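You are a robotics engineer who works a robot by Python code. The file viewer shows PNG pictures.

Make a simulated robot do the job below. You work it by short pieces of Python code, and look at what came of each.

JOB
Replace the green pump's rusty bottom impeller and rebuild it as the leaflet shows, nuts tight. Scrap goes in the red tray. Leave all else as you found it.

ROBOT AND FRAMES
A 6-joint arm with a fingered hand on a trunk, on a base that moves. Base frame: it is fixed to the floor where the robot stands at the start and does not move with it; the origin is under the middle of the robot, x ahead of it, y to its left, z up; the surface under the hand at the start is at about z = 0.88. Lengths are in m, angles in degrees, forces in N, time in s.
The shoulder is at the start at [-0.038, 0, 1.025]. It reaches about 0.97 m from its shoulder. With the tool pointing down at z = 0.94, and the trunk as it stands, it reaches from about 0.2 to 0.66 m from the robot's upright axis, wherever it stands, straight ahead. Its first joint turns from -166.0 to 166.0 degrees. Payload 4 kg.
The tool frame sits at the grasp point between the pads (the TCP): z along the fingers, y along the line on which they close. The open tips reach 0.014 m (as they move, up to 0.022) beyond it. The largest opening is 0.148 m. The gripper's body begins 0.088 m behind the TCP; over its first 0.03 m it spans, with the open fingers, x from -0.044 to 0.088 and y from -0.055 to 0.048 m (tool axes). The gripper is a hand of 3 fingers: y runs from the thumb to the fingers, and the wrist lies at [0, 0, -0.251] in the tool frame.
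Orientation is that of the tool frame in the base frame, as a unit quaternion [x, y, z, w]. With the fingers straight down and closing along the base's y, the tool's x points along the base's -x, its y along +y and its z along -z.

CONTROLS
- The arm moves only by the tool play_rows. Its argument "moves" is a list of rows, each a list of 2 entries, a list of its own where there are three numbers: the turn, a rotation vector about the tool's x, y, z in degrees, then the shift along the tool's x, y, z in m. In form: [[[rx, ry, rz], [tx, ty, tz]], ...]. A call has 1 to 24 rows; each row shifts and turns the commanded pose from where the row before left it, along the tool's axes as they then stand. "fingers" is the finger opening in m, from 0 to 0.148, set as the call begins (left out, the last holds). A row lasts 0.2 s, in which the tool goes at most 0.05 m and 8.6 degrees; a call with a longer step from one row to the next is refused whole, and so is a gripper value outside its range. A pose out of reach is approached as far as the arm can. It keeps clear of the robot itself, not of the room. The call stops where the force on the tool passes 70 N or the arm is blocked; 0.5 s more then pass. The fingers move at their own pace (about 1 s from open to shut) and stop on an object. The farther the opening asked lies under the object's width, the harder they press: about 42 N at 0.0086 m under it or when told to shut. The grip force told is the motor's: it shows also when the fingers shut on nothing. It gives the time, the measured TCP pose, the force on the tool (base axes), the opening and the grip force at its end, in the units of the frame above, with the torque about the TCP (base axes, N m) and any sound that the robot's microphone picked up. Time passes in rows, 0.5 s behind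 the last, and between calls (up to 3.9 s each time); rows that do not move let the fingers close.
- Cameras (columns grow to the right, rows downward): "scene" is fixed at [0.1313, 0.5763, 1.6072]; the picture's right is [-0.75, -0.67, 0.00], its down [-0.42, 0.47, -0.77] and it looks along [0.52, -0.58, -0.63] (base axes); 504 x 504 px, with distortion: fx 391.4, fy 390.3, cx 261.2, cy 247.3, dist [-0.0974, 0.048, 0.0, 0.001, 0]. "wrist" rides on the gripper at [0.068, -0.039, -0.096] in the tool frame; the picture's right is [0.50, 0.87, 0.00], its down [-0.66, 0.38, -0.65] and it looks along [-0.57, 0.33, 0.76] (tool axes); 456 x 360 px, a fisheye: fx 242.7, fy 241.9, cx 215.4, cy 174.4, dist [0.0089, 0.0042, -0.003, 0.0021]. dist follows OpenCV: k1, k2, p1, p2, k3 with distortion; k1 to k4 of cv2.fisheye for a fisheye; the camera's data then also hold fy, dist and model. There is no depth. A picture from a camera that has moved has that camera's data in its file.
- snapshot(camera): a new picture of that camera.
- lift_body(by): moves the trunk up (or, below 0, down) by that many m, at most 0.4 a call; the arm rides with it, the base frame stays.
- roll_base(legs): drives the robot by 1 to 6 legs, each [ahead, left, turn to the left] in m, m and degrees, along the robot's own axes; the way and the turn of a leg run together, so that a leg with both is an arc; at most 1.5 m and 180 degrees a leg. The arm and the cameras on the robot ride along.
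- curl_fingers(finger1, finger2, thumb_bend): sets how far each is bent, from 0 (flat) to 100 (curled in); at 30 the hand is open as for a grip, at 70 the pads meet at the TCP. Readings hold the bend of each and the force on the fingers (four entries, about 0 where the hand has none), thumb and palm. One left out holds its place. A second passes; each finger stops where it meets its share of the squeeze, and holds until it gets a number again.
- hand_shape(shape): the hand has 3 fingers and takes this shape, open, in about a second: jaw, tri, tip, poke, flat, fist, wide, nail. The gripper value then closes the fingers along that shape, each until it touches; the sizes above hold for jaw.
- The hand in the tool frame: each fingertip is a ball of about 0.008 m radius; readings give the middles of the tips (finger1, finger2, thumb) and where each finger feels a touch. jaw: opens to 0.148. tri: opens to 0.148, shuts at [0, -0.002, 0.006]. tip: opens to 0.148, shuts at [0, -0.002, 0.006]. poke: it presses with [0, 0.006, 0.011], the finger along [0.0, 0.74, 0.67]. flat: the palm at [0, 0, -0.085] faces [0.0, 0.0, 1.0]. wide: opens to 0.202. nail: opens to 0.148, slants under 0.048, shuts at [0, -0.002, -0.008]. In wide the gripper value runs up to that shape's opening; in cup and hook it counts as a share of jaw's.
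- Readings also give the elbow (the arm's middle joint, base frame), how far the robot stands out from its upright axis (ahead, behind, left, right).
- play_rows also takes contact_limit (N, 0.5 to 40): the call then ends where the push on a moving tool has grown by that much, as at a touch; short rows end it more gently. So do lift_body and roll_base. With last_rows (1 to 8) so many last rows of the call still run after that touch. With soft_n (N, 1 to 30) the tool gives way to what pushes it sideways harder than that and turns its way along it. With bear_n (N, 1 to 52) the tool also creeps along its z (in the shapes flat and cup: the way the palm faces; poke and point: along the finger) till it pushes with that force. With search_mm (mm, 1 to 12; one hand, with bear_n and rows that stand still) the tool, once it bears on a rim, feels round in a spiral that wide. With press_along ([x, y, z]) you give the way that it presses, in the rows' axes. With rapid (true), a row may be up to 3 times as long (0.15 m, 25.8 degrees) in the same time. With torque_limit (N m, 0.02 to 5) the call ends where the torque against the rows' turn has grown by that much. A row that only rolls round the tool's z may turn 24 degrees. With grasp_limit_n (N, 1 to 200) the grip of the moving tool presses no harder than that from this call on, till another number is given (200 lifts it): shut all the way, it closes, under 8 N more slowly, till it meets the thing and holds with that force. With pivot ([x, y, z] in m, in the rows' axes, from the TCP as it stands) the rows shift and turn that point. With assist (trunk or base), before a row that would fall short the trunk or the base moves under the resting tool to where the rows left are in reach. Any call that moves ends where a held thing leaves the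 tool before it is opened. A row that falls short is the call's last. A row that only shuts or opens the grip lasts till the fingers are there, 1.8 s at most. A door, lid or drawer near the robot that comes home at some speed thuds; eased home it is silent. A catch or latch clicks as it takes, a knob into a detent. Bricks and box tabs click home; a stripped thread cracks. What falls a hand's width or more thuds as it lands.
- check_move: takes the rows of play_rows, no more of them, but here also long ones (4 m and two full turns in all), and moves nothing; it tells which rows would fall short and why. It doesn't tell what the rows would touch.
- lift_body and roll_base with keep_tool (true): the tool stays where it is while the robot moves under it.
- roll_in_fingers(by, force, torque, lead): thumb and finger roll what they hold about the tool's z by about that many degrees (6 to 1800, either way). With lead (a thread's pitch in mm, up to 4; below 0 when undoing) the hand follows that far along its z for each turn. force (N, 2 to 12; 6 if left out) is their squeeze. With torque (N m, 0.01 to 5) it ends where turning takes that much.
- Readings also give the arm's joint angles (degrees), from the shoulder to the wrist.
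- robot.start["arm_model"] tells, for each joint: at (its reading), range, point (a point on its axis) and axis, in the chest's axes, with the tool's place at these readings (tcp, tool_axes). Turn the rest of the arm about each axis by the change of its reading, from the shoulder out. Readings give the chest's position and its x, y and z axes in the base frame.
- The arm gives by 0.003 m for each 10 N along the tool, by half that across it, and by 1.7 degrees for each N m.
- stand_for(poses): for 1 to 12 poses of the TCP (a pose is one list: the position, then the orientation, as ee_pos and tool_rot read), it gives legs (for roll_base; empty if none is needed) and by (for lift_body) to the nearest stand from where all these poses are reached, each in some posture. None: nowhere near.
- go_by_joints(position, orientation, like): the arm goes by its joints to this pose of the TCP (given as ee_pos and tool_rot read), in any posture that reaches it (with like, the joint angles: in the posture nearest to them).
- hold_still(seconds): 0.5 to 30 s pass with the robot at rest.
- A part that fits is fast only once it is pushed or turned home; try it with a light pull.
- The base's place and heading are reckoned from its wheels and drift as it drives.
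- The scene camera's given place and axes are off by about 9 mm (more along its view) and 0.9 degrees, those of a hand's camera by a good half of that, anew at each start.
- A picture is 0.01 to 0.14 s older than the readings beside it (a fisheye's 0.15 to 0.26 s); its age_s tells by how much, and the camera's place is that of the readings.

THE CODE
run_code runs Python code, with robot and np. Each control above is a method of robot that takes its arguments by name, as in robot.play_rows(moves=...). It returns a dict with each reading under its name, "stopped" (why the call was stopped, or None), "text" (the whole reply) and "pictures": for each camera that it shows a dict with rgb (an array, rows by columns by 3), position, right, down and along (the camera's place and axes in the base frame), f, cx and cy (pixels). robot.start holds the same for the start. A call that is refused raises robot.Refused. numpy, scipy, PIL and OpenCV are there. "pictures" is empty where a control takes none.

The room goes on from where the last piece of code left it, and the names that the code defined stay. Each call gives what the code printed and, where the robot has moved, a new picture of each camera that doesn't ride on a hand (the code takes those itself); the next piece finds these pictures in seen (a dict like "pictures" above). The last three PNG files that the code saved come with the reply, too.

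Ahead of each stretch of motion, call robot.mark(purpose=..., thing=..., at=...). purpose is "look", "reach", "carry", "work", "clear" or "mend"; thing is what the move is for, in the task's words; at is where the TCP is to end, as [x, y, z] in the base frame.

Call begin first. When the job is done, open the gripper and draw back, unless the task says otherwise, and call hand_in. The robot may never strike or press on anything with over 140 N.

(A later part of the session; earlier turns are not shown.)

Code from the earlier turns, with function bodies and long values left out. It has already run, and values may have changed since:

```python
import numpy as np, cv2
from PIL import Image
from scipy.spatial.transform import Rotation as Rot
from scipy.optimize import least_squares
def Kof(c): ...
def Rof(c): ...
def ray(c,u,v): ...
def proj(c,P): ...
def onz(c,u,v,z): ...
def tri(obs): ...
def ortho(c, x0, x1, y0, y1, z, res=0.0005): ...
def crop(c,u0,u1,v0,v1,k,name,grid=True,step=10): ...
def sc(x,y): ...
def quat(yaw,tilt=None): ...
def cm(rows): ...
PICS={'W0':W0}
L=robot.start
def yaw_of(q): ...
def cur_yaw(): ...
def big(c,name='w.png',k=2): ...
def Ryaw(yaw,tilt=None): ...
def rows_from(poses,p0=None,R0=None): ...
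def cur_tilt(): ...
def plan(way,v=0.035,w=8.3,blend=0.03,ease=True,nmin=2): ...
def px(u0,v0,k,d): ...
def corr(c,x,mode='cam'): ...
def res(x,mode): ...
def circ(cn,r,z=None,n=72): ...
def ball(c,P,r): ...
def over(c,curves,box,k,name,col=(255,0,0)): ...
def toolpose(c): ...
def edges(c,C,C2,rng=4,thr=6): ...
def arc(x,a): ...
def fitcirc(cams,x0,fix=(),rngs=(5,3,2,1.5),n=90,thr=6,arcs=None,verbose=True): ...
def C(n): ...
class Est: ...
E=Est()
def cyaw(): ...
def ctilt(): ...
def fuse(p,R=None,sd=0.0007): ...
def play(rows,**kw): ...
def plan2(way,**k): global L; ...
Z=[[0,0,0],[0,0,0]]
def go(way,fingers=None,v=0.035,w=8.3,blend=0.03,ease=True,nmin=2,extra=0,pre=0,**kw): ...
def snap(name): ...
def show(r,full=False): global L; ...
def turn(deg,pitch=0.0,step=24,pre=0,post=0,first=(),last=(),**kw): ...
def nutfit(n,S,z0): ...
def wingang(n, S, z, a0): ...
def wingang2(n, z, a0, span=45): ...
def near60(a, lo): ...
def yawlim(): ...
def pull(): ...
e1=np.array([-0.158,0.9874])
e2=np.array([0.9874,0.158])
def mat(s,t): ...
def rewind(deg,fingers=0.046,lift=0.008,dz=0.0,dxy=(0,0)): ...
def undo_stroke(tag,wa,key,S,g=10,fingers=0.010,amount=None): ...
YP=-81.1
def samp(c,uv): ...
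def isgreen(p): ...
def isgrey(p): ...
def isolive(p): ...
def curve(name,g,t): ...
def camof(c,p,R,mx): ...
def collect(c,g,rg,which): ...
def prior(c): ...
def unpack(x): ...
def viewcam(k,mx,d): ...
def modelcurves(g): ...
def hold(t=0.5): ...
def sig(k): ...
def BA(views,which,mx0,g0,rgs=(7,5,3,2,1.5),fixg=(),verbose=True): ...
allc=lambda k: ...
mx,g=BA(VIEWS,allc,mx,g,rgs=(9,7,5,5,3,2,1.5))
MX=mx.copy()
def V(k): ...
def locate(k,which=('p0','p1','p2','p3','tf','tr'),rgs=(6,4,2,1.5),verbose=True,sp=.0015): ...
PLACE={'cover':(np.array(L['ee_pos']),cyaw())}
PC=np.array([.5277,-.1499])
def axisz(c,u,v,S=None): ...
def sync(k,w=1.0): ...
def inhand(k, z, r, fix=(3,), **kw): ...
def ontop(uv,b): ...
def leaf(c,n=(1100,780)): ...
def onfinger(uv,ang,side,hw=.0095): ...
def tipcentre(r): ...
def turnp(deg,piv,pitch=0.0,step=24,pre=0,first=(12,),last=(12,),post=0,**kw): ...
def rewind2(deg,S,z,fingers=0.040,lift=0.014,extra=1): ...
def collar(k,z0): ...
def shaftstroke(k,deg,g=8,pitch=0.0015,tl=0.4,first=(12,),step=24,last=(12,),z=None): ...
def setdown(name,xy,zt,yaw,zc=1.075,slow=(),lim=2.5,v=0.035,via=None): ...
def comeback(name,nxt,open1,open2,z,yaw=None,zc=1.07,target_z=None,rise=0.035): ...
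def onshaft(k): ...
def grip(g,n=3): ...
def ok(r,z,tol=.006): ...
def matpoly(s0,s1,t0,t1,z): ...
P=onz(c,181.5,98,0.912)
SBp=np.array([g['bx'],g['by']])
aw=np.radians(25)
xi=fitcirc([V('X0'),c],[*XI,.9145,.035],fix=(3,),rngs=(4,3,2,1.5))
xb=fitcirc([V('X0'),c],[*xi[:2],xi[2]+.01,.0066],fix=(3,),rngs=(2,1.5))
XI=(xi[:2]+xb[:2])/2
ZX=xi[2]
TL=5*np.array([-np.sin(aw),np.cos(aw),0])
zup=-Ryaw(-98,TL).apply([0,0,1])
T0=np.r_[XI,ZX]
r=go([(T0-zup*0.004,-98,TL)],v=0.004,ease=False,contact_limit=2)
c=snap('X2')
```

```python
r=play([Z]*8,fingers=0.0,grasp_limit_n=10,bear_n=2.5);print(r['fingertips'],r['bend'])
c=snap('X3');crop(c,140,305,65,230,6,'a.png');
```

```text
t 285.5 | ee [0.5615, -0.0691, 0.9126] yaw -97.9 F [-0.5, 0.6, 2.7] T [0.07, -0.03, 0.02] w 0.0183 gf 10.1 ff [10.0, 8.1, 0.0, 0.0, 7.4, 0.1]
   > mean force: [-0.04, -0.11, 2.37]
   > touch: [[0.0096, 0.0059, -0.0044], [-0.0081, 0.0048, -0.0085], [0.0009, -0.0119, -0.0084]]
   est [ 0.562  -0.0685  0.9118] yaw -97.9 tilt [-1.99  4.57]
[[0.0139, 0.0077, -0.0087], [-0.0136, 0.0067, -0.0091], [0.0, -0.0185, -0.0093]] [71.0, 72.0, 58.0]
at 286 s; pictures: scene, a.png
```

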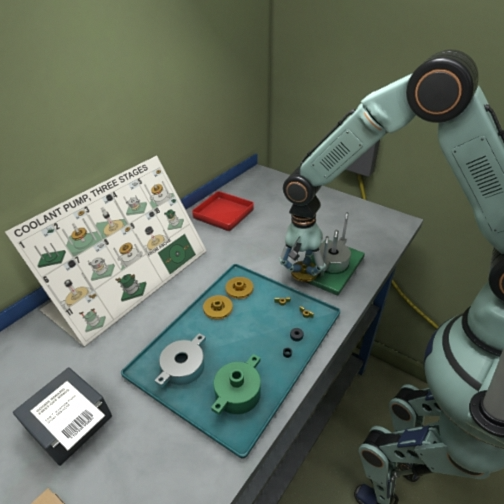

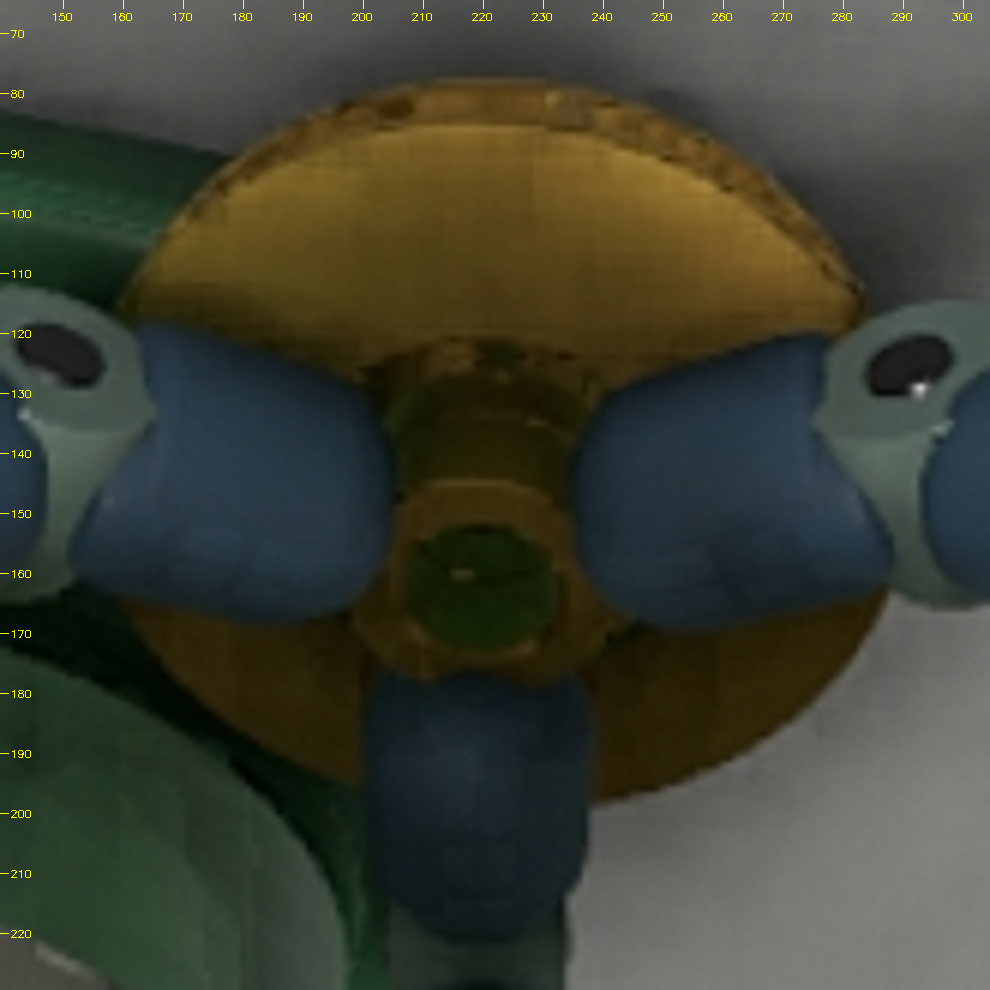

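```python
def toolcam(k): samp(PICS[k],np.zeros((1,2)));return camof(PICS[k],np.zeros(3),Rot.identity(),MX)
def ring(x,r,dz,a):
    R=Rot.from_rotvec([x[3],x[4],0]);return x[:3]+R.apply(np.c_[r*np.cos(a),r*np.sin(a),np.full(len(a),dz)])
def fitpart(k,rings,x0,rgs=(6,4,2,1.5),prior_sd=(.004,.004,.004,.1,.1),show_=None,thr=4):
    """part pose in the tool frame (z down). rings: (r,dz,arcs in tool degrees, inside test)"""
    c=toolcam(k);x=np.array(x0,float);x0=x.copy()
    for rg in rgs:
        D=[]
        for r,dz,arcs,test in rings:
            a=np.concatenate([np.radians(np.linspace(a0,a1,max(4,int((a1-a0)/4)))) for a0,a1 in arcs])
            e,n,okk=edges(c,ring(x,r,dz,a),ring(x,r,dz,a+1e-3),min(rg,3) if r<.012 else rg,thr)
            if test is not None: okk&=test(samp(c,e-1.7*n),samp(c,e+1.7*n))
            D.append((r,dz,a[okk],e[okk],n[okk]))
        s=max(.4,rg/5)
        def f(y):
            q=np.concatenate([((proj(c,ring(y,r,dz,a))-e)*n).sum(1) for r,dz,a,e,n in D if len(a)]+[np.zeros(0)]);return np.r_[np.sign(q)*s*np.sqrt(np.log1p((q/s)**2))/.5,(y-x0)/prior_sd]
        S=least_squares(f,x,x_scale=prior_sd);x=S.x
    sd=np.sqrt(np.diag(np.linalg.inv(S.jac.T@S.jac)))
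    print(k,'pos',(x[:3]*1000).round(1),'tilt',np.degrees(x[3:]).round(1),'sd',(sd[:3]*1000).round(1),np.degrees(sd[3:]).round(1),[len(d[2]) for d in D])
    img=over(c,[ring(x,r,dz,np.linspace(0,6.28,int(20+r*1500))) for r,dz,_,_ in rings],show_ or (140,305,60,215),4,None)
    return x,img
def brass(p): return (p[:,0]>1.05*p[:,1])&(p[:,2]<.62*p[:,0])
IMP=[(.035,.010,[(-75,15)],lambda i,o:brass(i)),(.035,.010,[(60,130),(170,240)],lambda i,o:brass(i)&~brass(o)),(.035,.020,[(-70,10)],lambda i,o:~brass(o)),(.0066,0,[(0,360)],None),(.0176,.010,[(-50,-10)],None),(.0107,0,[(-55,-5)],None)]
ims=[]
for k,z in(('E2',.0047),('top impeller_over',.0047),('H2',.0047),('H3',.0047),('X2',-.008),('X3',-.009)):
    x,im=fitpart(k,IMP,[0,0,z,0,0]);ims.append(im)
Image.fromarray(np.vstack([np.hstack(ims[:3]),np.hstack(ims[3:])])).save('a.png')
```

```text
E2 pos [ 0.2 -0.2  4.1] tilt [-1.1  1. ] sd [0.1 0.1 0.2] [0.3 0.3] [20, 18, 20, 63, 10, 9]
top impeller_over pos [0.3 0.7 6. ] tilt [-2.2 -1.8] sd [0.1 0.1 0.2] [0.3 0.4] [14, 13, 17, 61, 10, 12]
H2 pos [0.3 0.3 4.9] tilt [-0.7 -0.2] sd [0.1 0.1 0.2] [0.3 0.3] [22, 18, 20, 51, 10, 12]
H3 pos [1.  0.2 5.1] tilt [-0.8 -3.9] sd [0.1 0.1 0.2] [0.3 0.3] [19, 18, 20, 57, 10, 12]
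X2 pos [ 0.2 -0.2 -7.8] tilt [-4.8  1.9] sd [0.1 0.1 0.2] [0.2 0.2] [19, 28, 15, 72, 10, 12]
X3 pos [ 0.4 -0.7 -8.6] tilt [-4.3  1.3] sd [0.1 0.1 0.2] [0.2 0.2] [20, 25, 14, 69, 9, 12]
at 286 s; pictures: a.png
```

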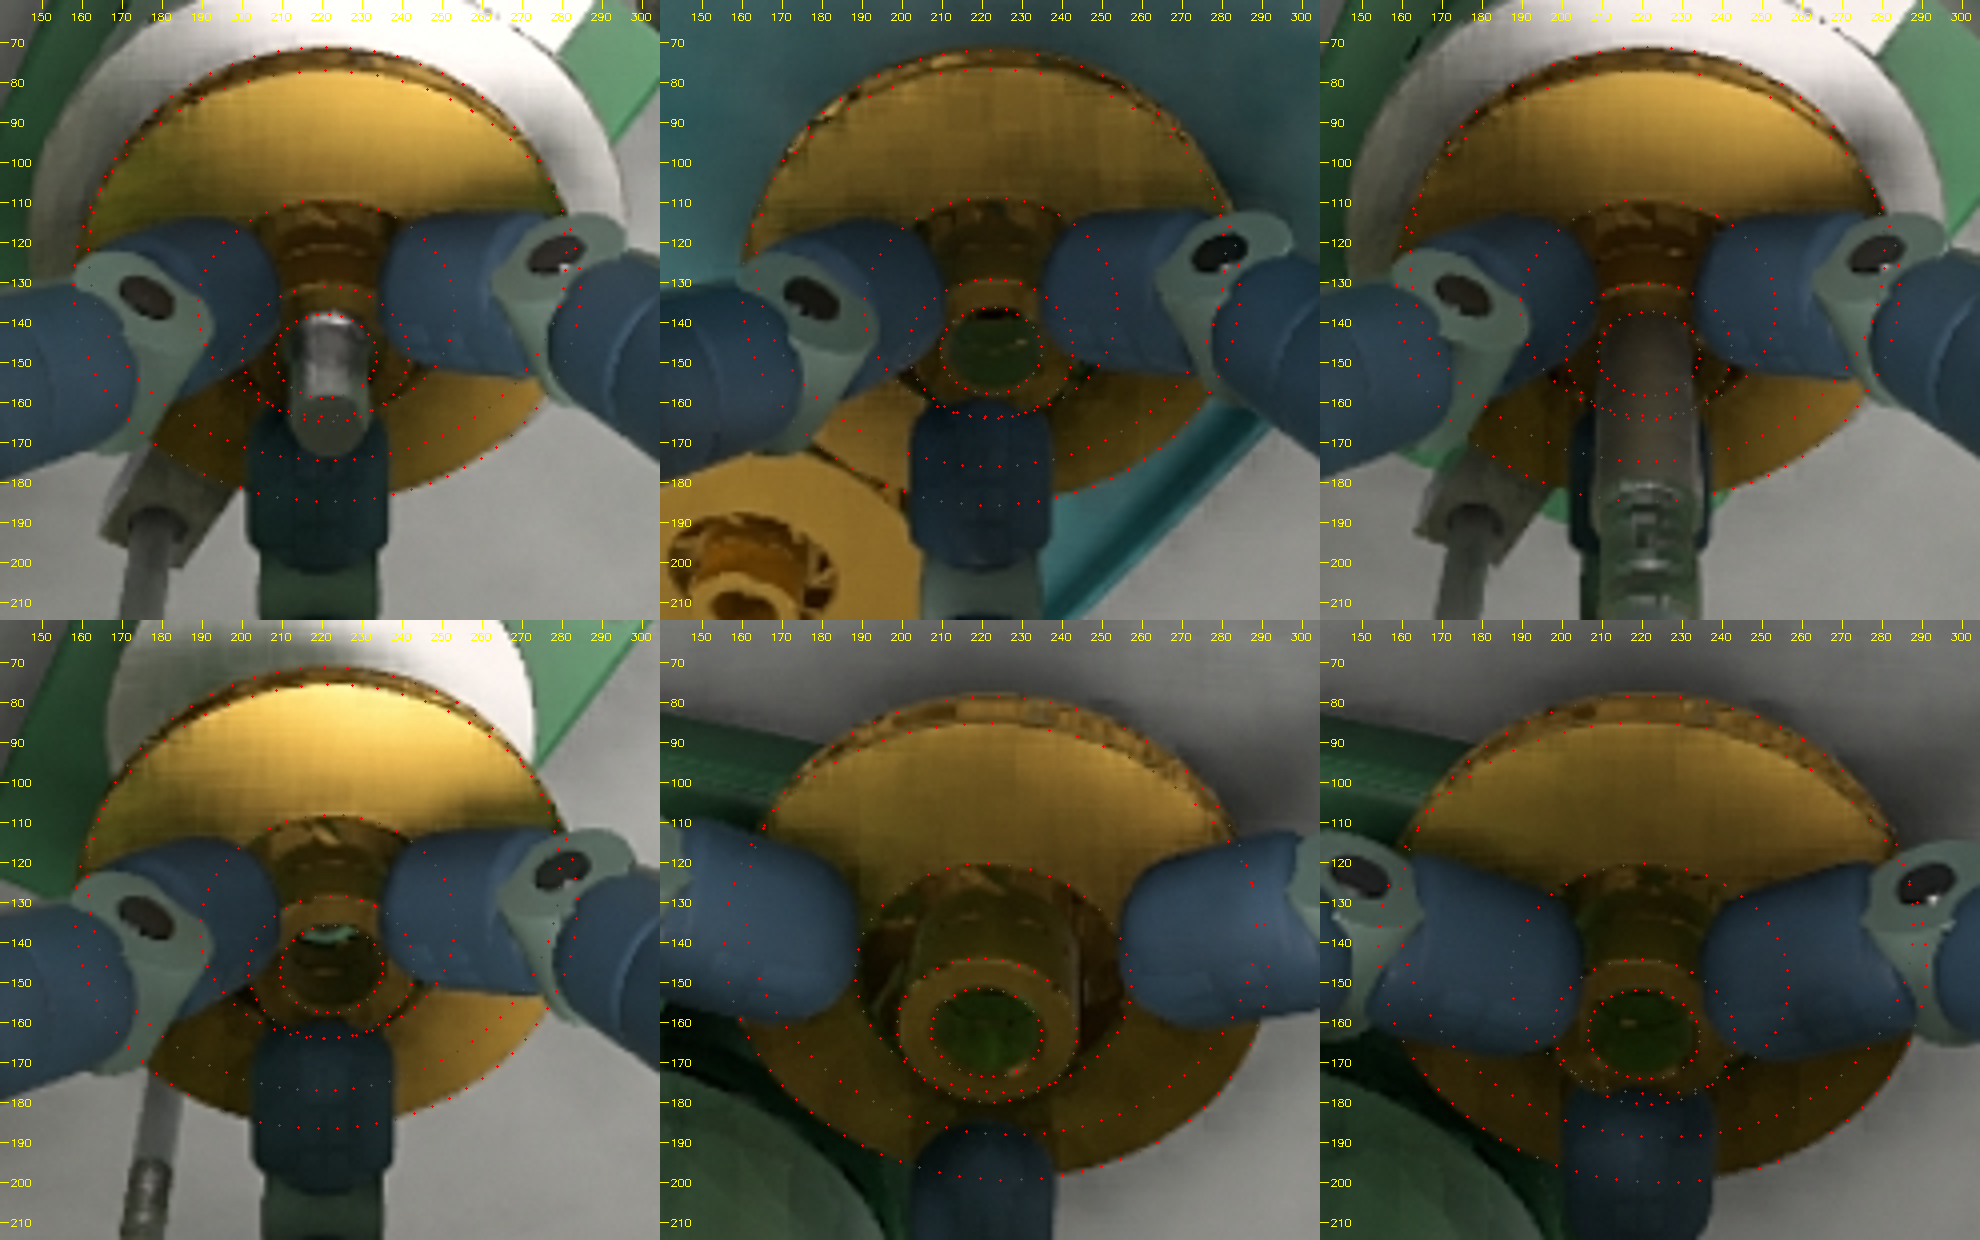

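```python
S=robot.snapshot(camera='scene')['pictures']['scene']
crop(S,270,345,210,295,12,'a.png')
x,im=fitpart('E3',IMP,[0,0,.005,0,0]);x,im=fitpart('H1b',IMP,[0,0,.005,0,0]);x,im=fitpart('top impeller_down',IMP,[0,0,.005,0,0])
```

```text
E3 pos [1.1 0.2 4.5] tilt [ 1.7 -1.3] sd [0.1 0.1 0.2] [0.3 0.2] [19, 17, 20, 64, 10, 12]
H1b pos [ 0.1 -1.1  4.8] tilt [-1.3  0.2] sd [0.1 0.1 0.2] [0.3 0.2] [22, 25, 20, 54, 10, 12]
top impeller_down pos [1.4 0.3 4.2] tilt [-0.1  0.3] sd [0.1 0.1 0.2] [0.2 0.3] [18, 17, 14, 71, 10, 12]
at 286 s; pictures: a.png
```

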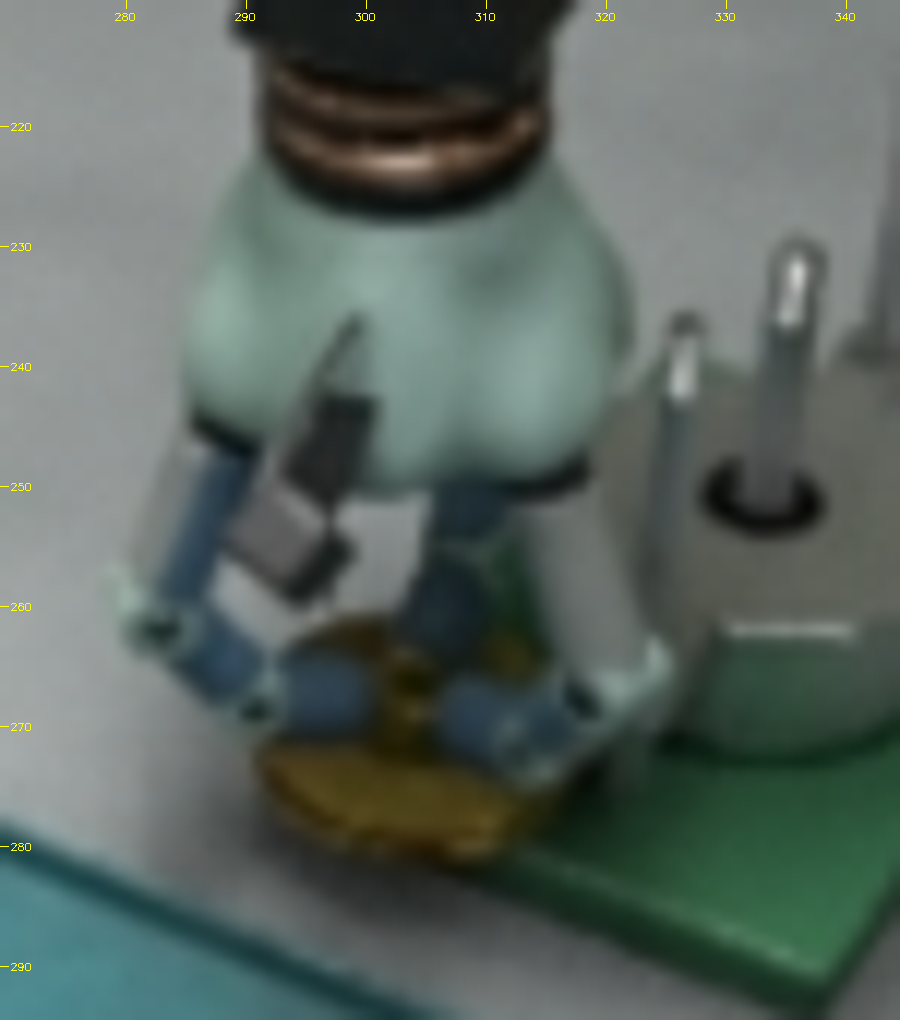

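```python
TL=2.5*np.array([-np.sin(aw),np.cos(aw),0])
r=go([(E.p+[0,0,0.0],-98,TL)],fingers=0.026,pre=1,w=1.0,contact_limit=4)
r=play([Z]*8,fingers=0.0,grasp_limit_n=10,bear_n=6);print(r['fingertips'])
snap('X4');x,im1=fitpart('X4',IMP,[0,0,-.009,-.04,.01])
r=play([[[0,0,0],[0,0,-0.0025]]]*2+[Z]*3);print(r['fingertips'])
snap('X5');x,im2=fitpart('X5',IMP,x)
Image.fromarray(np.hstack([im1,im2])).save('a.png')
```

```text
t 287.4 | ee [0.561, -0.0691, 0.9131] yaw -98.1 F [-0.5, 0.0, 0.8] T [0.02, 0.02, 0.0] w 0.0245 gf 0.0 ff [0.8, 0.1, 0.0, 0.0, 0.1, 0.1]
   > touch: [[0.0176, 0.0104, -0.0001], -, -]
   est [ 0.5619 -0.0687  0.9128] yaw -98.0 tilt [-1.09  2.31]
t 290.2 | ee [0.5605, -0.0687, 0.9104] yaw -98.1 F [-0.5, -0.4, 5.4] T [0.05, -0.05, 0.01] w 0.0182 gf 9.6 ff [12.6, 8.3, 0.1, 0.0, 9.0, 0.1]
   > mean force: [-0.32, -0.2, 6.07]
   > touch: [[0.0115, 0.0072, -0.0053], [-0.0074, 0.0066, -0.0068], [0.002, -0.011, -0.0079]]
   est [ 0.5616 -0.0687  0.9088] yaw -98.0 tilt [-1.14  2.32]
[[0.0156, 0.0083, -0.0088], [-0.013, 0.0071, -0.0086], [-0.0002, -0.0169, -0.0086]]
X4 pos [  1.2   0.1 -10.6] tilt [-2.   0.5] sd [0.1 0.1 0.2] [0.2 0.2] [17, 26, 12, 79, 10, 12]
t 291.3 | ee [0.5612, -0.0691, 0.914] yaw -98.2 F [0.8, -0.1, -1.4] T [-0.04, 0.03, -0.02] w 0.0175 gf 9.6 ff [7.5, 6.7, 0.0, 0.1, 7.0, 0.0]
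   > mean force: [0.26, 0.09, -1.43]
   > touch: [[0.0106, 0.0064, -0.008], [-0.0068, 0.0058, -0.0068], [0.0018, -0.0109, -0.008]]
   est [ 0.5617 -0.0686  0.9143] yaw -98.1 tilt [-1.17  2.32]
[[0.0152, 0.0086, -0.0089], [-0.013, 0.0071, -0.0086], [-0.0005, -0.0158, -0.0089]]
X5 pos [ 1.2  0.3 -9.6] tilt [-2. -0.] sd [0.1 0.1 0.2] [0.2 0.2] [21, 26, 14, 72, 10, 12]
at 291 s; pictures: scene, a.png
```

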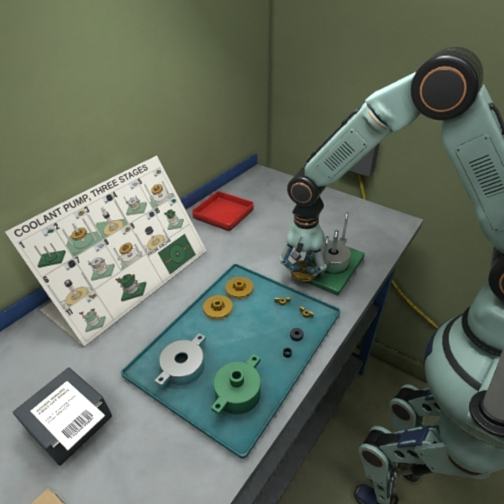

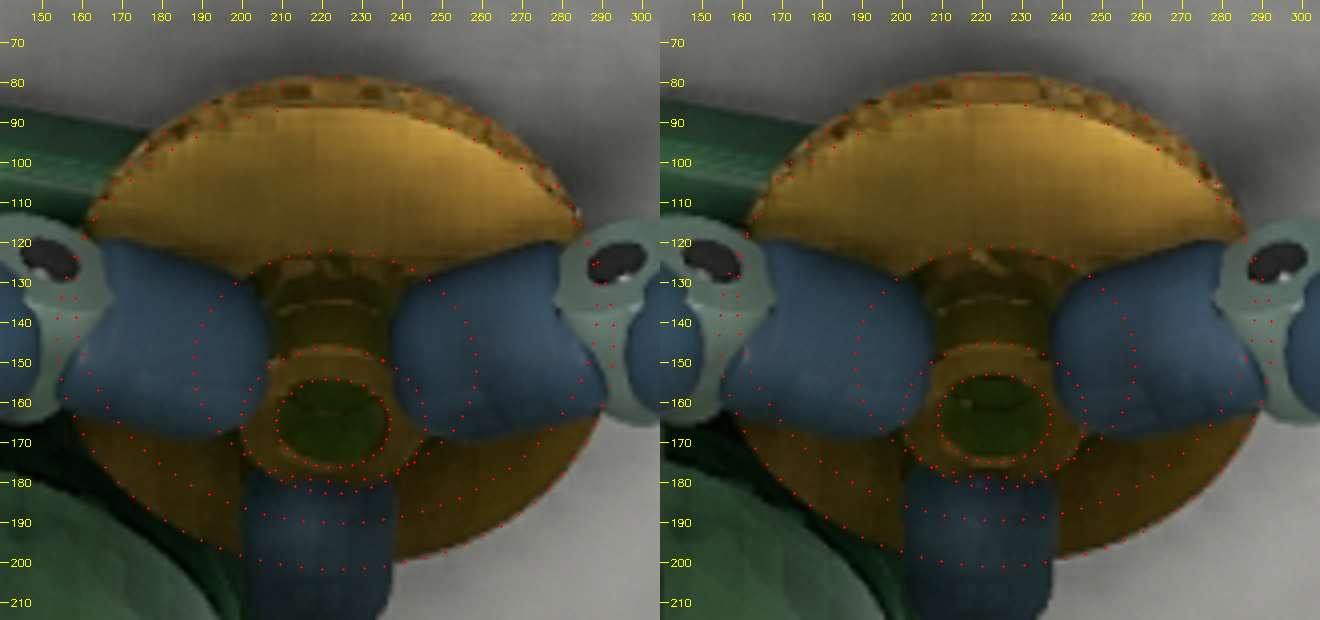

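```python
I2=np.array([0.648,-0.072])
robot.mark(purpose='mend',thing='middle impeller',at=[*I2,0.892])
r=go([([*(XI+[0.008,0]),0.9185],None,TL),([*I2,0.9175],None,TL),([*I2,0.900],None,TL)],v=0.018,blend=[0.005,0.012],extra=1)
snap('X6');x,im1=fitpart('X6',IMP,x)
if not r['stopped']:
    r=go([([*I2,0.886],None,TL)],v=0.003,ease=False,contact_limit=3)
snap('X7');x,im2=fitpart('X7',IMP,x)
Image.fromarray(np.hstack([im1,im2])).save('a.png')
```

```text
t 293.3 | ee [0.647, -0.0701, 0.8999] yaw -98.2 F [-1.2, -0.1, -2.7] T [-0.02, 0.02, -0.01] w 0.0169 gf 10.4 ff [7.9, 7.3, 0.0, 0.1, 8.0, 0.0]
   > touch: [[0.0094, 0.0067, -0.008], [-0.0071, 0.0061, -0.0061], [0.0029, -0.0105, -0.0073]]
   est [ 0.6477 -0.0713  0.9003] yaw -98.1 tilt [-1.09  2.27]
X6 pos [ 1.7 -0.  -9.7] tilt [-1.4 -0.4] sd [0.1 0.1 0.2] [0.2 0.2] [22, 26, 15, 58, 9, 9]
t 294.9 | ee [0.6469, -0.0718, 0.8902] yaw -98.1 F [0.2, 0.2, 0.0] T [0.03, -0.04, 0.01] w 0.0168 gf 10.0 ff [9.5, 7.2, 0.0, 0.0, 8.2, 0.0]
   > touch: [[0.0109, 0.0062, -0.0061], [-0.0068, 0.005, -0.0067], [0.0019, -0.0114, -0.0086]]
   > stopped in row 5: the force on the tool changed by as much as was asked; the commanded pose now lies on the row's line, as far along as the tool got
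   est [ 0.6476 -0.0718  0.8902] yaw -98.1 tilt [-1.09  2.29]
X7 pos [  1.5  -0.9 -10.1] tilt [-2.5  1.2] sd [0.1 0.1 0.2] [0.2 0.2] [21, 26, 20, 65, 9, 11]
at 295 s; pictures: scene, a.png
```

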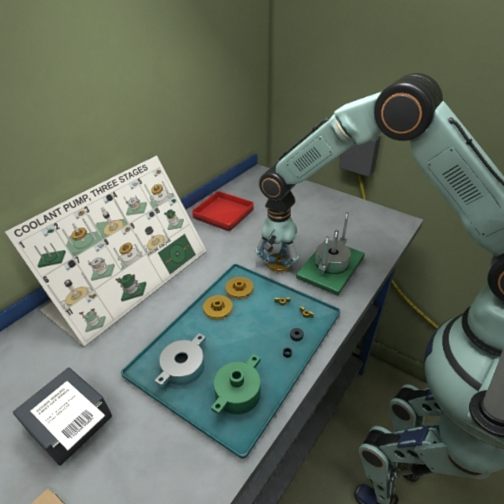

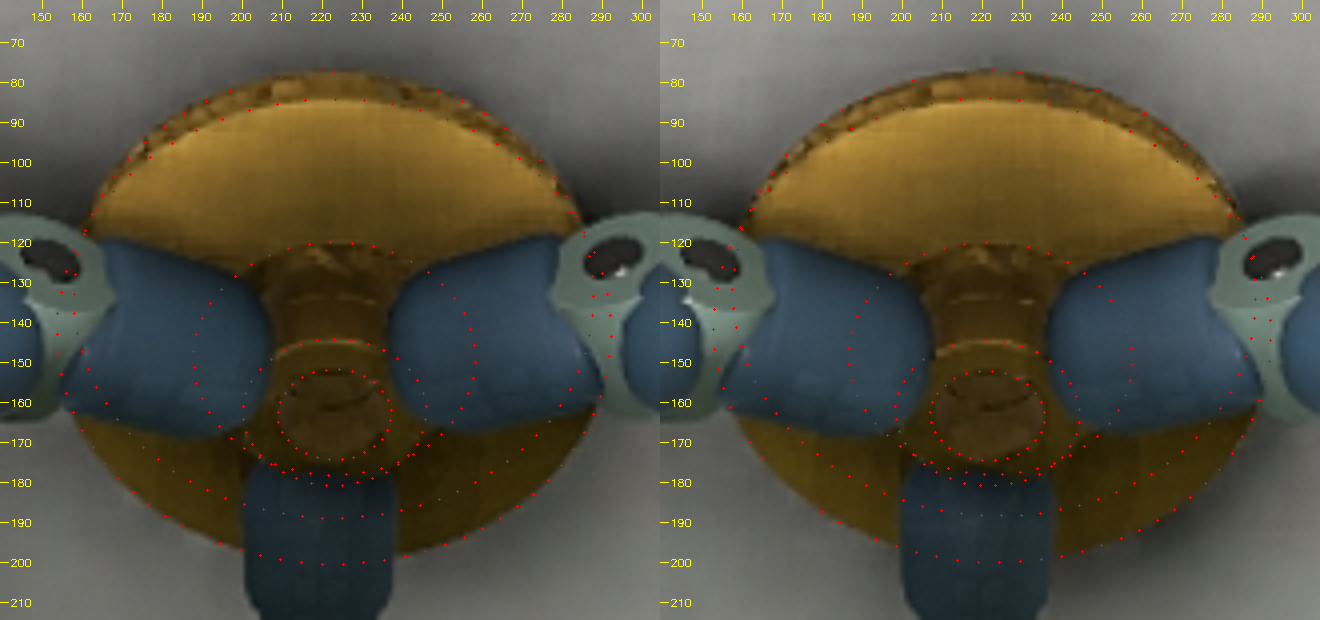

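```python
PLACE['middle impeller']=(np.array(L['ee_pos']),cyaw())
p=E.p.copy();robot.mark(purpose='clear',thing='middle impeller',at=[*p[:2],0.95])
go([([*p[:2],0.95],-95)],fingers=0.040,pre=2,v=0.025,extra=1);snap('middle impeller_left')
robot.mark(purpose='reach',thing='lower casing',at=[*PC,0.935])
show(robot.hand_shape(shape='jaw'))
go([([*p[:2],1.075],-90),([*PC,1.075],YP),([*PC,1.01],YP)],fingers=0.112,v=0.04,blend=[.04,.025],extra=2)
c=snap('J0');locate('J0',sp=.0008);onshaft('J0');big(c,'a.png',3)
```

```text
t 297.1 | ee [0.6489, -0.0711, 0.9492] yaw -94.9 F [1.2, -0.4, 0.1] T [0.0, -0.05, -0.03] w 0.0399 gf 0.0 ff [0.1, 0.0, 0.0, 0.0, 0.0, 0.0]
   est [ 0.6481 -0.0717  0.9496] yaw -95.0 tilt [-0.04  0.04]
t 298.0 | ee [0.6489, -0.0711, 0.9492] yaw -94.9 F [-0.1, 0.4, -0.5] T [0.01, 0.03, 0.0] w 0.1433 gf 0.0 ff [0.1, 0.1, 0.1, 0.1, 0.0, 0.1]
t 300.4 | ee [0.5252, -0.152, 1.0094] yaw -81.4 F [-0.8, -0.6, -0.4] T [-0.01, -0.01, 0.0] w 0.1112 gf 0.1 ff [0.0, 0.0, 0.0, 0.1, 0.0, 0.1]
   > mean force: [0.17, -0.11, -0.32]
   est [ 0.5266 -0.1508  1.0097] yaw -81.2 tilt [-0.05 -0.06]
J0 TCP by picture [ 0.5251 -0.1517  1.0105] sd [0.0002 0.0002 0.0002] d [-0.6  0.1  0.6] [0.04 0.04 0.15] p0:15 p1:13 p2:17 p3:23 tr:21
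   shaft seen off by [ 0.2 -0.2]
at 300 s; pictures: scene, a.png
```

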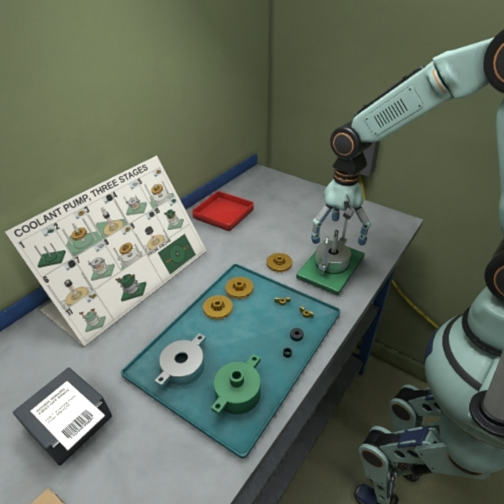

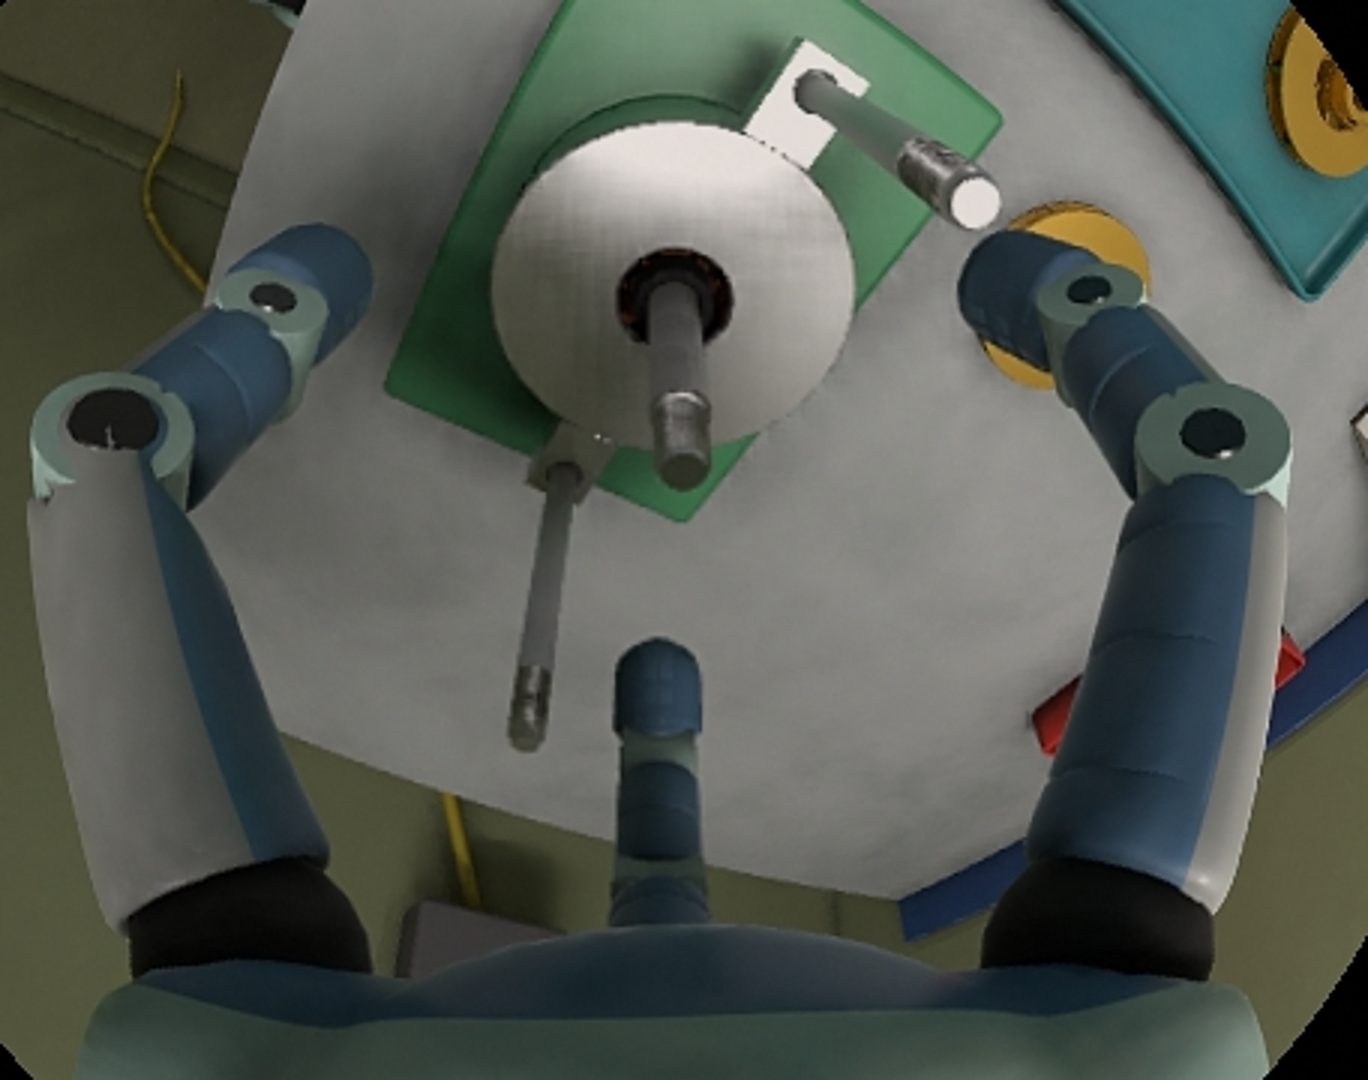

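```python
go([([*PC,0.958],YP)],v=0.02)
r=go([([*PC,0.936],YP)],v=0.005,ease=False,contact_limit=3,extra=1)
if not r['stopped']:
    snap('J1');locate('J1',sp=.0008);sync('J1')
    r=play([Z,[[0,0,0],E.R.inv().apply([*(PC-E.p[:2]),0]).tolist()]]+[Z]*3,fingers=0.0,grasp_limit_n=18)
    if min(np.array(r['finger forces'])[[0,1,4]])<8: r=play([Z]*4)
    print(r['fingertips'],tipcentre(r));snap('J2');locate('J2',sp=.0008)
    K1=mat(0.165,0.15)
    robot.mark(purpose='carry',thing='lower casing',at=[*K1,0.912])
    r=go([([*PC,1.031],None)],v=0.005,ease=False,contact_limit=14,extra=2);snap('J3');locate('J3',sp=.0008)
    Image.fromarray(np.hstack([crop(PICS[n],110,350,0,280,3,None) for n in('J2','J3')])).save('a.png')
```

```text
t 301.6 | ee [0.5276, -0.1485, 0.9554] yaw -81.4 F [0.2, 0.4, -1.4] T [-0.05, -0.02, -0.03] w 0.1112 gf 0.1 ff [0.0, 0.0, 0.0, 0.1, 0.1, 0.0]
   est [ 0.5277 -0.1494  0.9571] yaw -81.2 tilt [-0.07 -0.04]
t 303.0 | ee [0.53, -0.1507, 0.9347] yaw -80.8 F [0.6, -0.6, -0.3] T [-0.03, 0.03, 0.02] w 0.1112 gf 0.0 ff [0.1, 0.0, 0.0, 0.0, 0.0, 0.0]
   est [ 0.5284 -0.1501  0.9356] yaw -81.0 tilt [0.02 0.02]
J1 TCP by picture [ 0.529  -0.1497  0.9376] sd [0.0001 0.0001 0.0001] d [-0.7  0.6  2. ] [-0.04  0.04  0.04] p0:6 p1:13 p2:17 p3:14 tr:6
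t 305.6 | ee [0.5299, -0.1506, 0.9343] yaw -80.6 F [0.7, -2.0, 0.3] T [-0.01, -0.05, 0.05] w 0.0856 gf 18.0 ff [15.3, 15.8, 0.0, 0.0, 14.0, 0.1]
   > mean force: [1.34, -1.74, -0.08]
   > touch: [[0.0386, 0.0216, 0.0061], [-0.0379, 0.0208, 0.0064], [0.0004, -0.0476, 0.0061]]
   est [ 0.5282 -0.15    0.9367] yaw -80.9 tilt [0.06 0.05]
[[0.0433, 0.0252, 0.0056], [-0.0414, 0.0247, 0.0056], [0.0, -0.0531, 0.0059]] (array([ 0.0011, -0.0026]), np.float64(0.050519466601521165))
J2 TCP by picture [ 0.5289 -0.1495  0.9367] sd [0.0001 0.0001 0.0002] d [-0.6  0.7  1. ] [-0.04 -0.    0.03] p1:13 p2:12 p3:15 tr:6
t 310.0 | ee [0.5289, -0.1495, 1.0295] yaw -80.6 F [2.2, -3.1, -5.6] T [0.07, 0.02, 0.14] w 0.0852 gf 18.2 ff [16.2, 16.6, 0.0, 0.1, 12.6, 0.0]
   > mean force: [2.42, -1.94, -5.4]
   > touch: [[0.0396, 0.0234, 0.0058], [-0.0366, 0.0216, 0.0057], [0.0011, -0.0478, 0.0055]]
   est [ 0.528  -0.1496  1.031 ] yaw -80.8 tilt [-0. -0.]
J3 TCP by picture [ 0.5286 -0.1497  1.0302] sd [0.0002 0.0002 0.0003] d [-0.3  0.1  0.7] [ 0.01 -0.02  0.01] p0:6 p1:13 p2:12 p3:10 tr:20
at 310 s; pictures: scene, a.png
```

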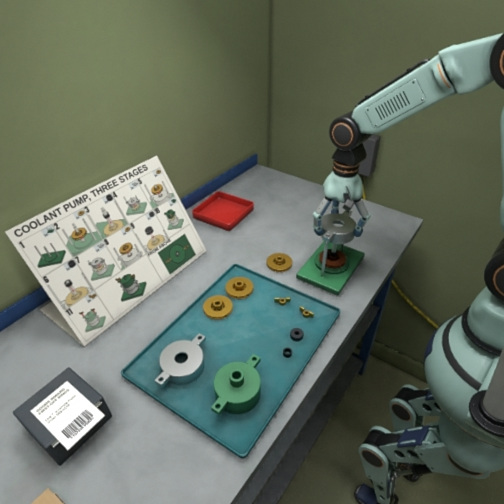

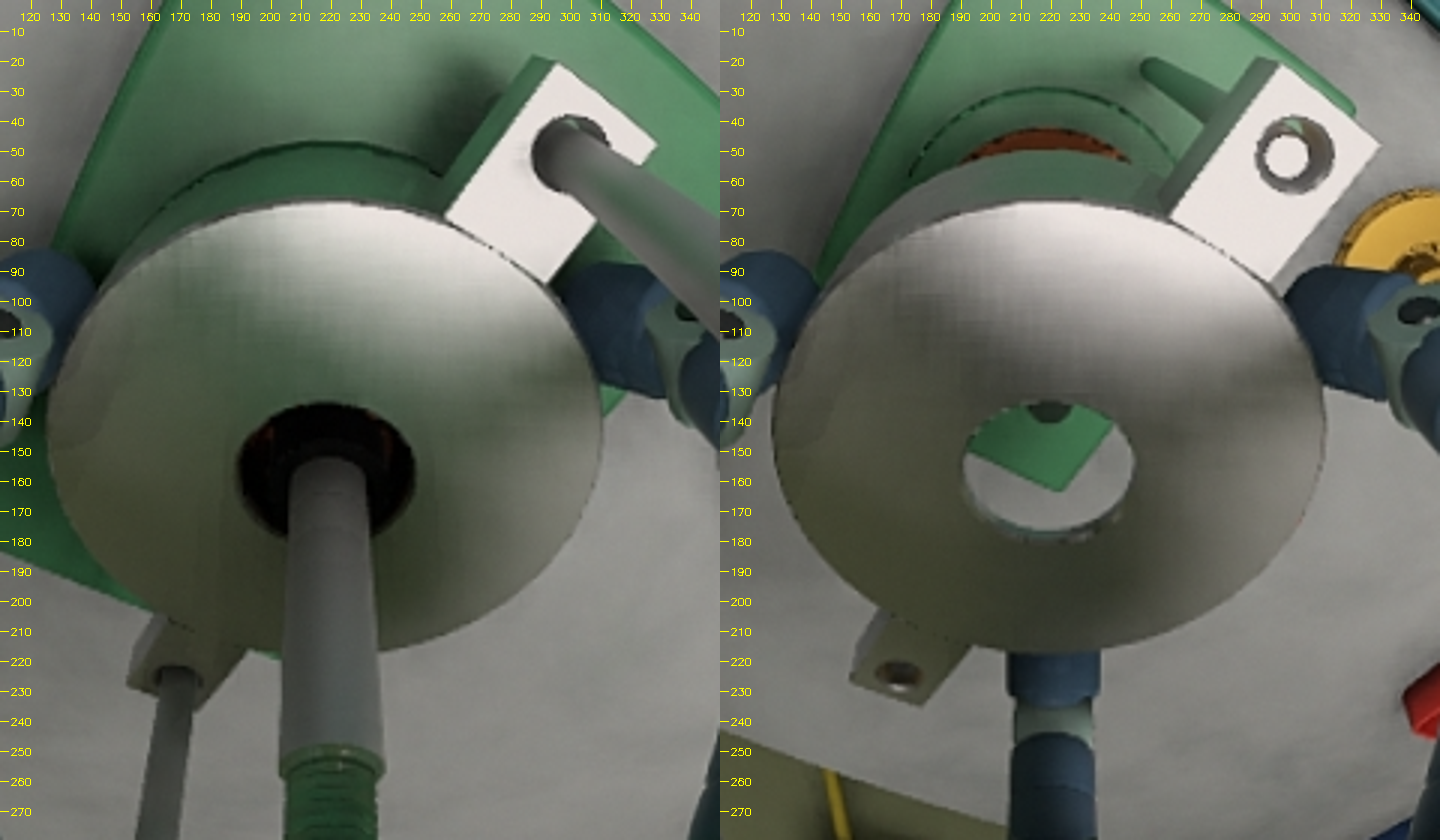

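```python
r=setdown('lower casing',K1,0.911,YP,zc=1.082,slow=(.004,.006,.008),lim=5,v=0.03)
big(PICS['lower casing_down'],'b.png',2)
if ok(r,.911):
    comeback('lower casing','lower sleeve',0.108,0.040,1.02,target_z=0.947,rise=0.05)
    c=snap('K0');locate('K0',sp=.0008);onshaft('K0');c=V('K0')
    ey=fitcirc([c],[*PC,.9226,.0176],fix=(0,1,3),rngs=(3,2,1.5),arcs=[[(20,240)]],thr=3)
    ri=fitcirc([c],[*PC,.9226,.035],fix=(0,1,3),rngs=(3,2,1.5),arcs=[[(200,290),(-30,60)]],thr=3)
    pe=fitcirc([c],[*PC,.909,.046],fix=(0,1),rngs=(3,2,1.5),thr=3)
    over(c,[circ(x,x[3]) for x in(ey,ri,pe)]+[circ(PC,.0095,.9446),circ(PC,.0107,.9326)],(150,300,15,165),7,'a.png')
```

```text
t 314.4 | ee [0.5445, 0.1583, 0.9262] yaw -81.4 F [0.4, 0.1, -5.1] T [-0.02, 0.0, 0.01] w 0.0853 gf 17.9 ff [16.8, 15.0, 0.1, 0.1, 14.4, 0.0]
   > touch: [[0.0391, 0.0236, 0.006], [-0.0372, 0.0224, 0.0055], [0.0011, -0.0476, 0.0056]]
   est [0.5431 0.1574 0.9258] yaw -81.2 tilt [ 0.01 -0.09]
t 316.2 | ee [0.5411, 0.155, 0.9104] yaw -81.4 F [0.8, 0.0, -3.6] T [0.0, 0.05, 0.02] w 0.0855 gf 17.9 ff [17.3, 15.4, 0.0, 0.1, 14.3, 0.1]
   > touch: [[0.0389, 0.0227, 0.0057], [-0.0367, 0.0221, 0.0055], [0.0012, -0.0476, 0.0062]]
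   > stopped in row 6: the force on the tool changed by as much as was asked; the commanded pose now lies on the row's line, as far along as the tool got
   est [0.542  0.1563 0.9114] yaw -81.3 tilt [ 0.03 -0.08]
t 318.6 | ee [0.5417, 0.1547, 0.9614] yaw -81.4 F [-0.3, -0.8, -0.1] T [0.01, 0.01, -0.02] w 0.1091 gf 0.0 ff [0.0, 0.1, 0.1, 0.0, 0.1, 0.0]
   est [0.5419 0.1558 0.9615] yaw -81.3 tilt [ 0.03 -0.09]
t 321.6 | ee [0.5266, -0.1518, 1.0157] yaw -81.2 F [0.3, 0.2, -0.8] T [-0.02, 0.02, 0.01] w 0.0398 gf 0.1 ff [0.0, 0.1, 0.0, 0.0, 0.0, 0.0]
   > mean force: [0.7, 0.09, -0.45]
   est [ 0.5272 -0.1507  1.018 ] yaw -81.1 tilt [0.01 0.06]
K0 TCP by picture [ 0.5261 -0.1506  1.0178] sd [0.0002 0.0002 0.0002] d [-0.8  0.7  0.8] [0.03 0.09 0.04] p0:18 p1:13 p2:18 p3:15 tf:6 tr:18
   shaft seen off by [ 0.2 -0.1]
circle [ 0.5277 -0.1499  0.9238  0.0176] n 52 med res 0.25
circle [ 0.5277 -0.1499  0.9241  0.035 ] n 43 med res 0.26
circle [ 0.5277 -0.1499  0.9025  0.0465] n 71 med res 0.26
at 322 s; pictures: scene, b.png, a.png
```

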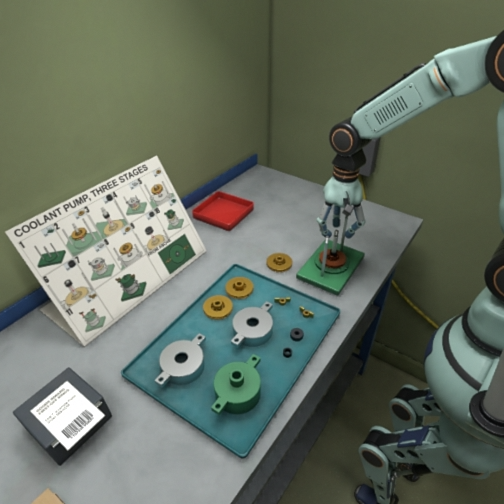

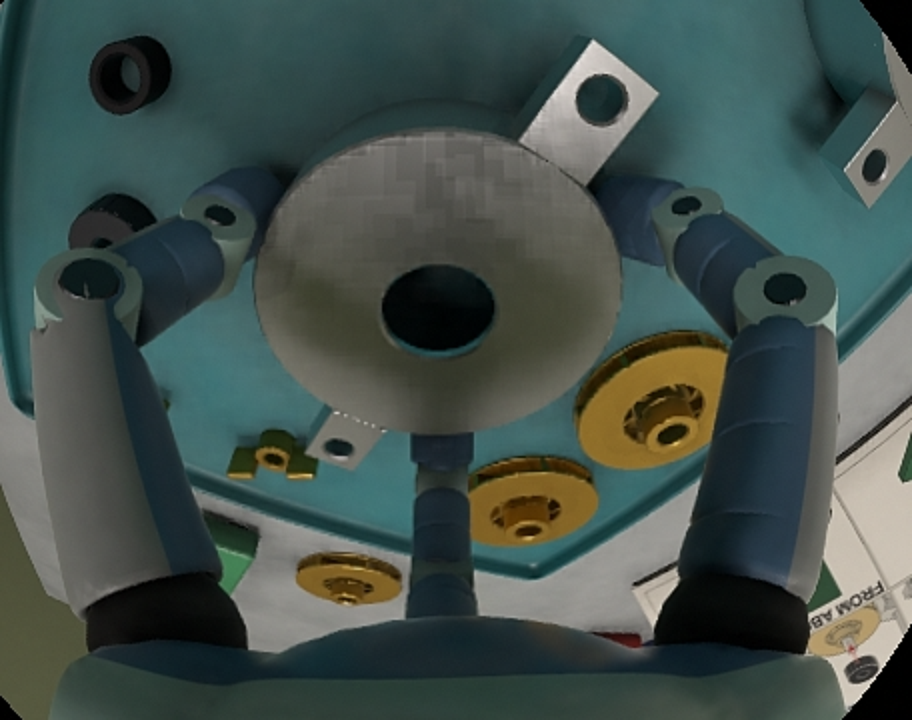

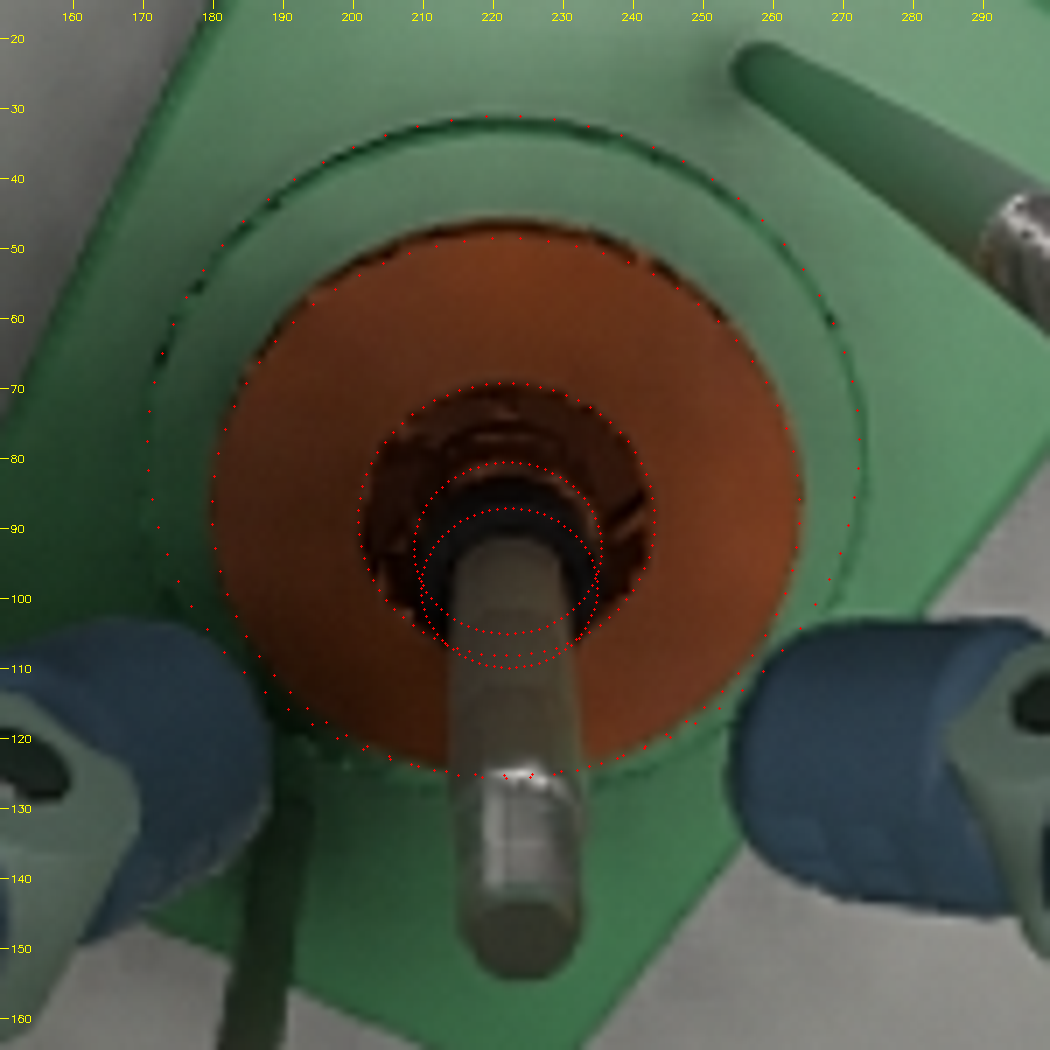

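```python
r=go([([*PC,0.9485],YP)],fingers=0.036,v=0.02,extra=2);snap('K1');locate('K1',sp=.0008)
SLV=[(.0095,0,[(20,80),(220,280)],None),(.0095,.012,[(-70,10)],None),(.0066,0,[(-70,10)],None)]
c=V('K1');a=over(c,[circ(PC,.0095,.9455),circ(PC,.0095,.9335),circ(PC,.0176,.9235)],(170,275,100,205),6,None)
b=over(V('G1'),[circ(PC,.0095,.9773),circ(PC,.0095,.9653),circ(PC,.0176,.9553)],(170,275,100,205),6,None)
Image.fromarray(np.hstack([a,b])).save('a.png')
```

```text
t 323.2 | ee [0.5299, -0.1505, 0.9459] yaw -81.2 F [0.3, 0.2, 0.3] T [-0.02, -0.01, -0.03] w 0.036 gf 0.1 ff [0.0, 0.1, 0.0, 0.0, 0.0, 0.0]
   > mean force: [0.38, 0.4, -0.63]
   est [ 0.5285 -0.1501  0.9475] yaw -81.1 tilt [-0.    0.04]
K1 TCP by picture [ 0.5302 -0.1496  0.9483] sd [0.0001 0.0001 0.0001] d [0.  0.7 1.3] [-0.06  0.12  0.05] p0:17 p1:13 p2:16 p3:17 tf:14 tr:8
at 323 s; pictures: scene, a.png
```

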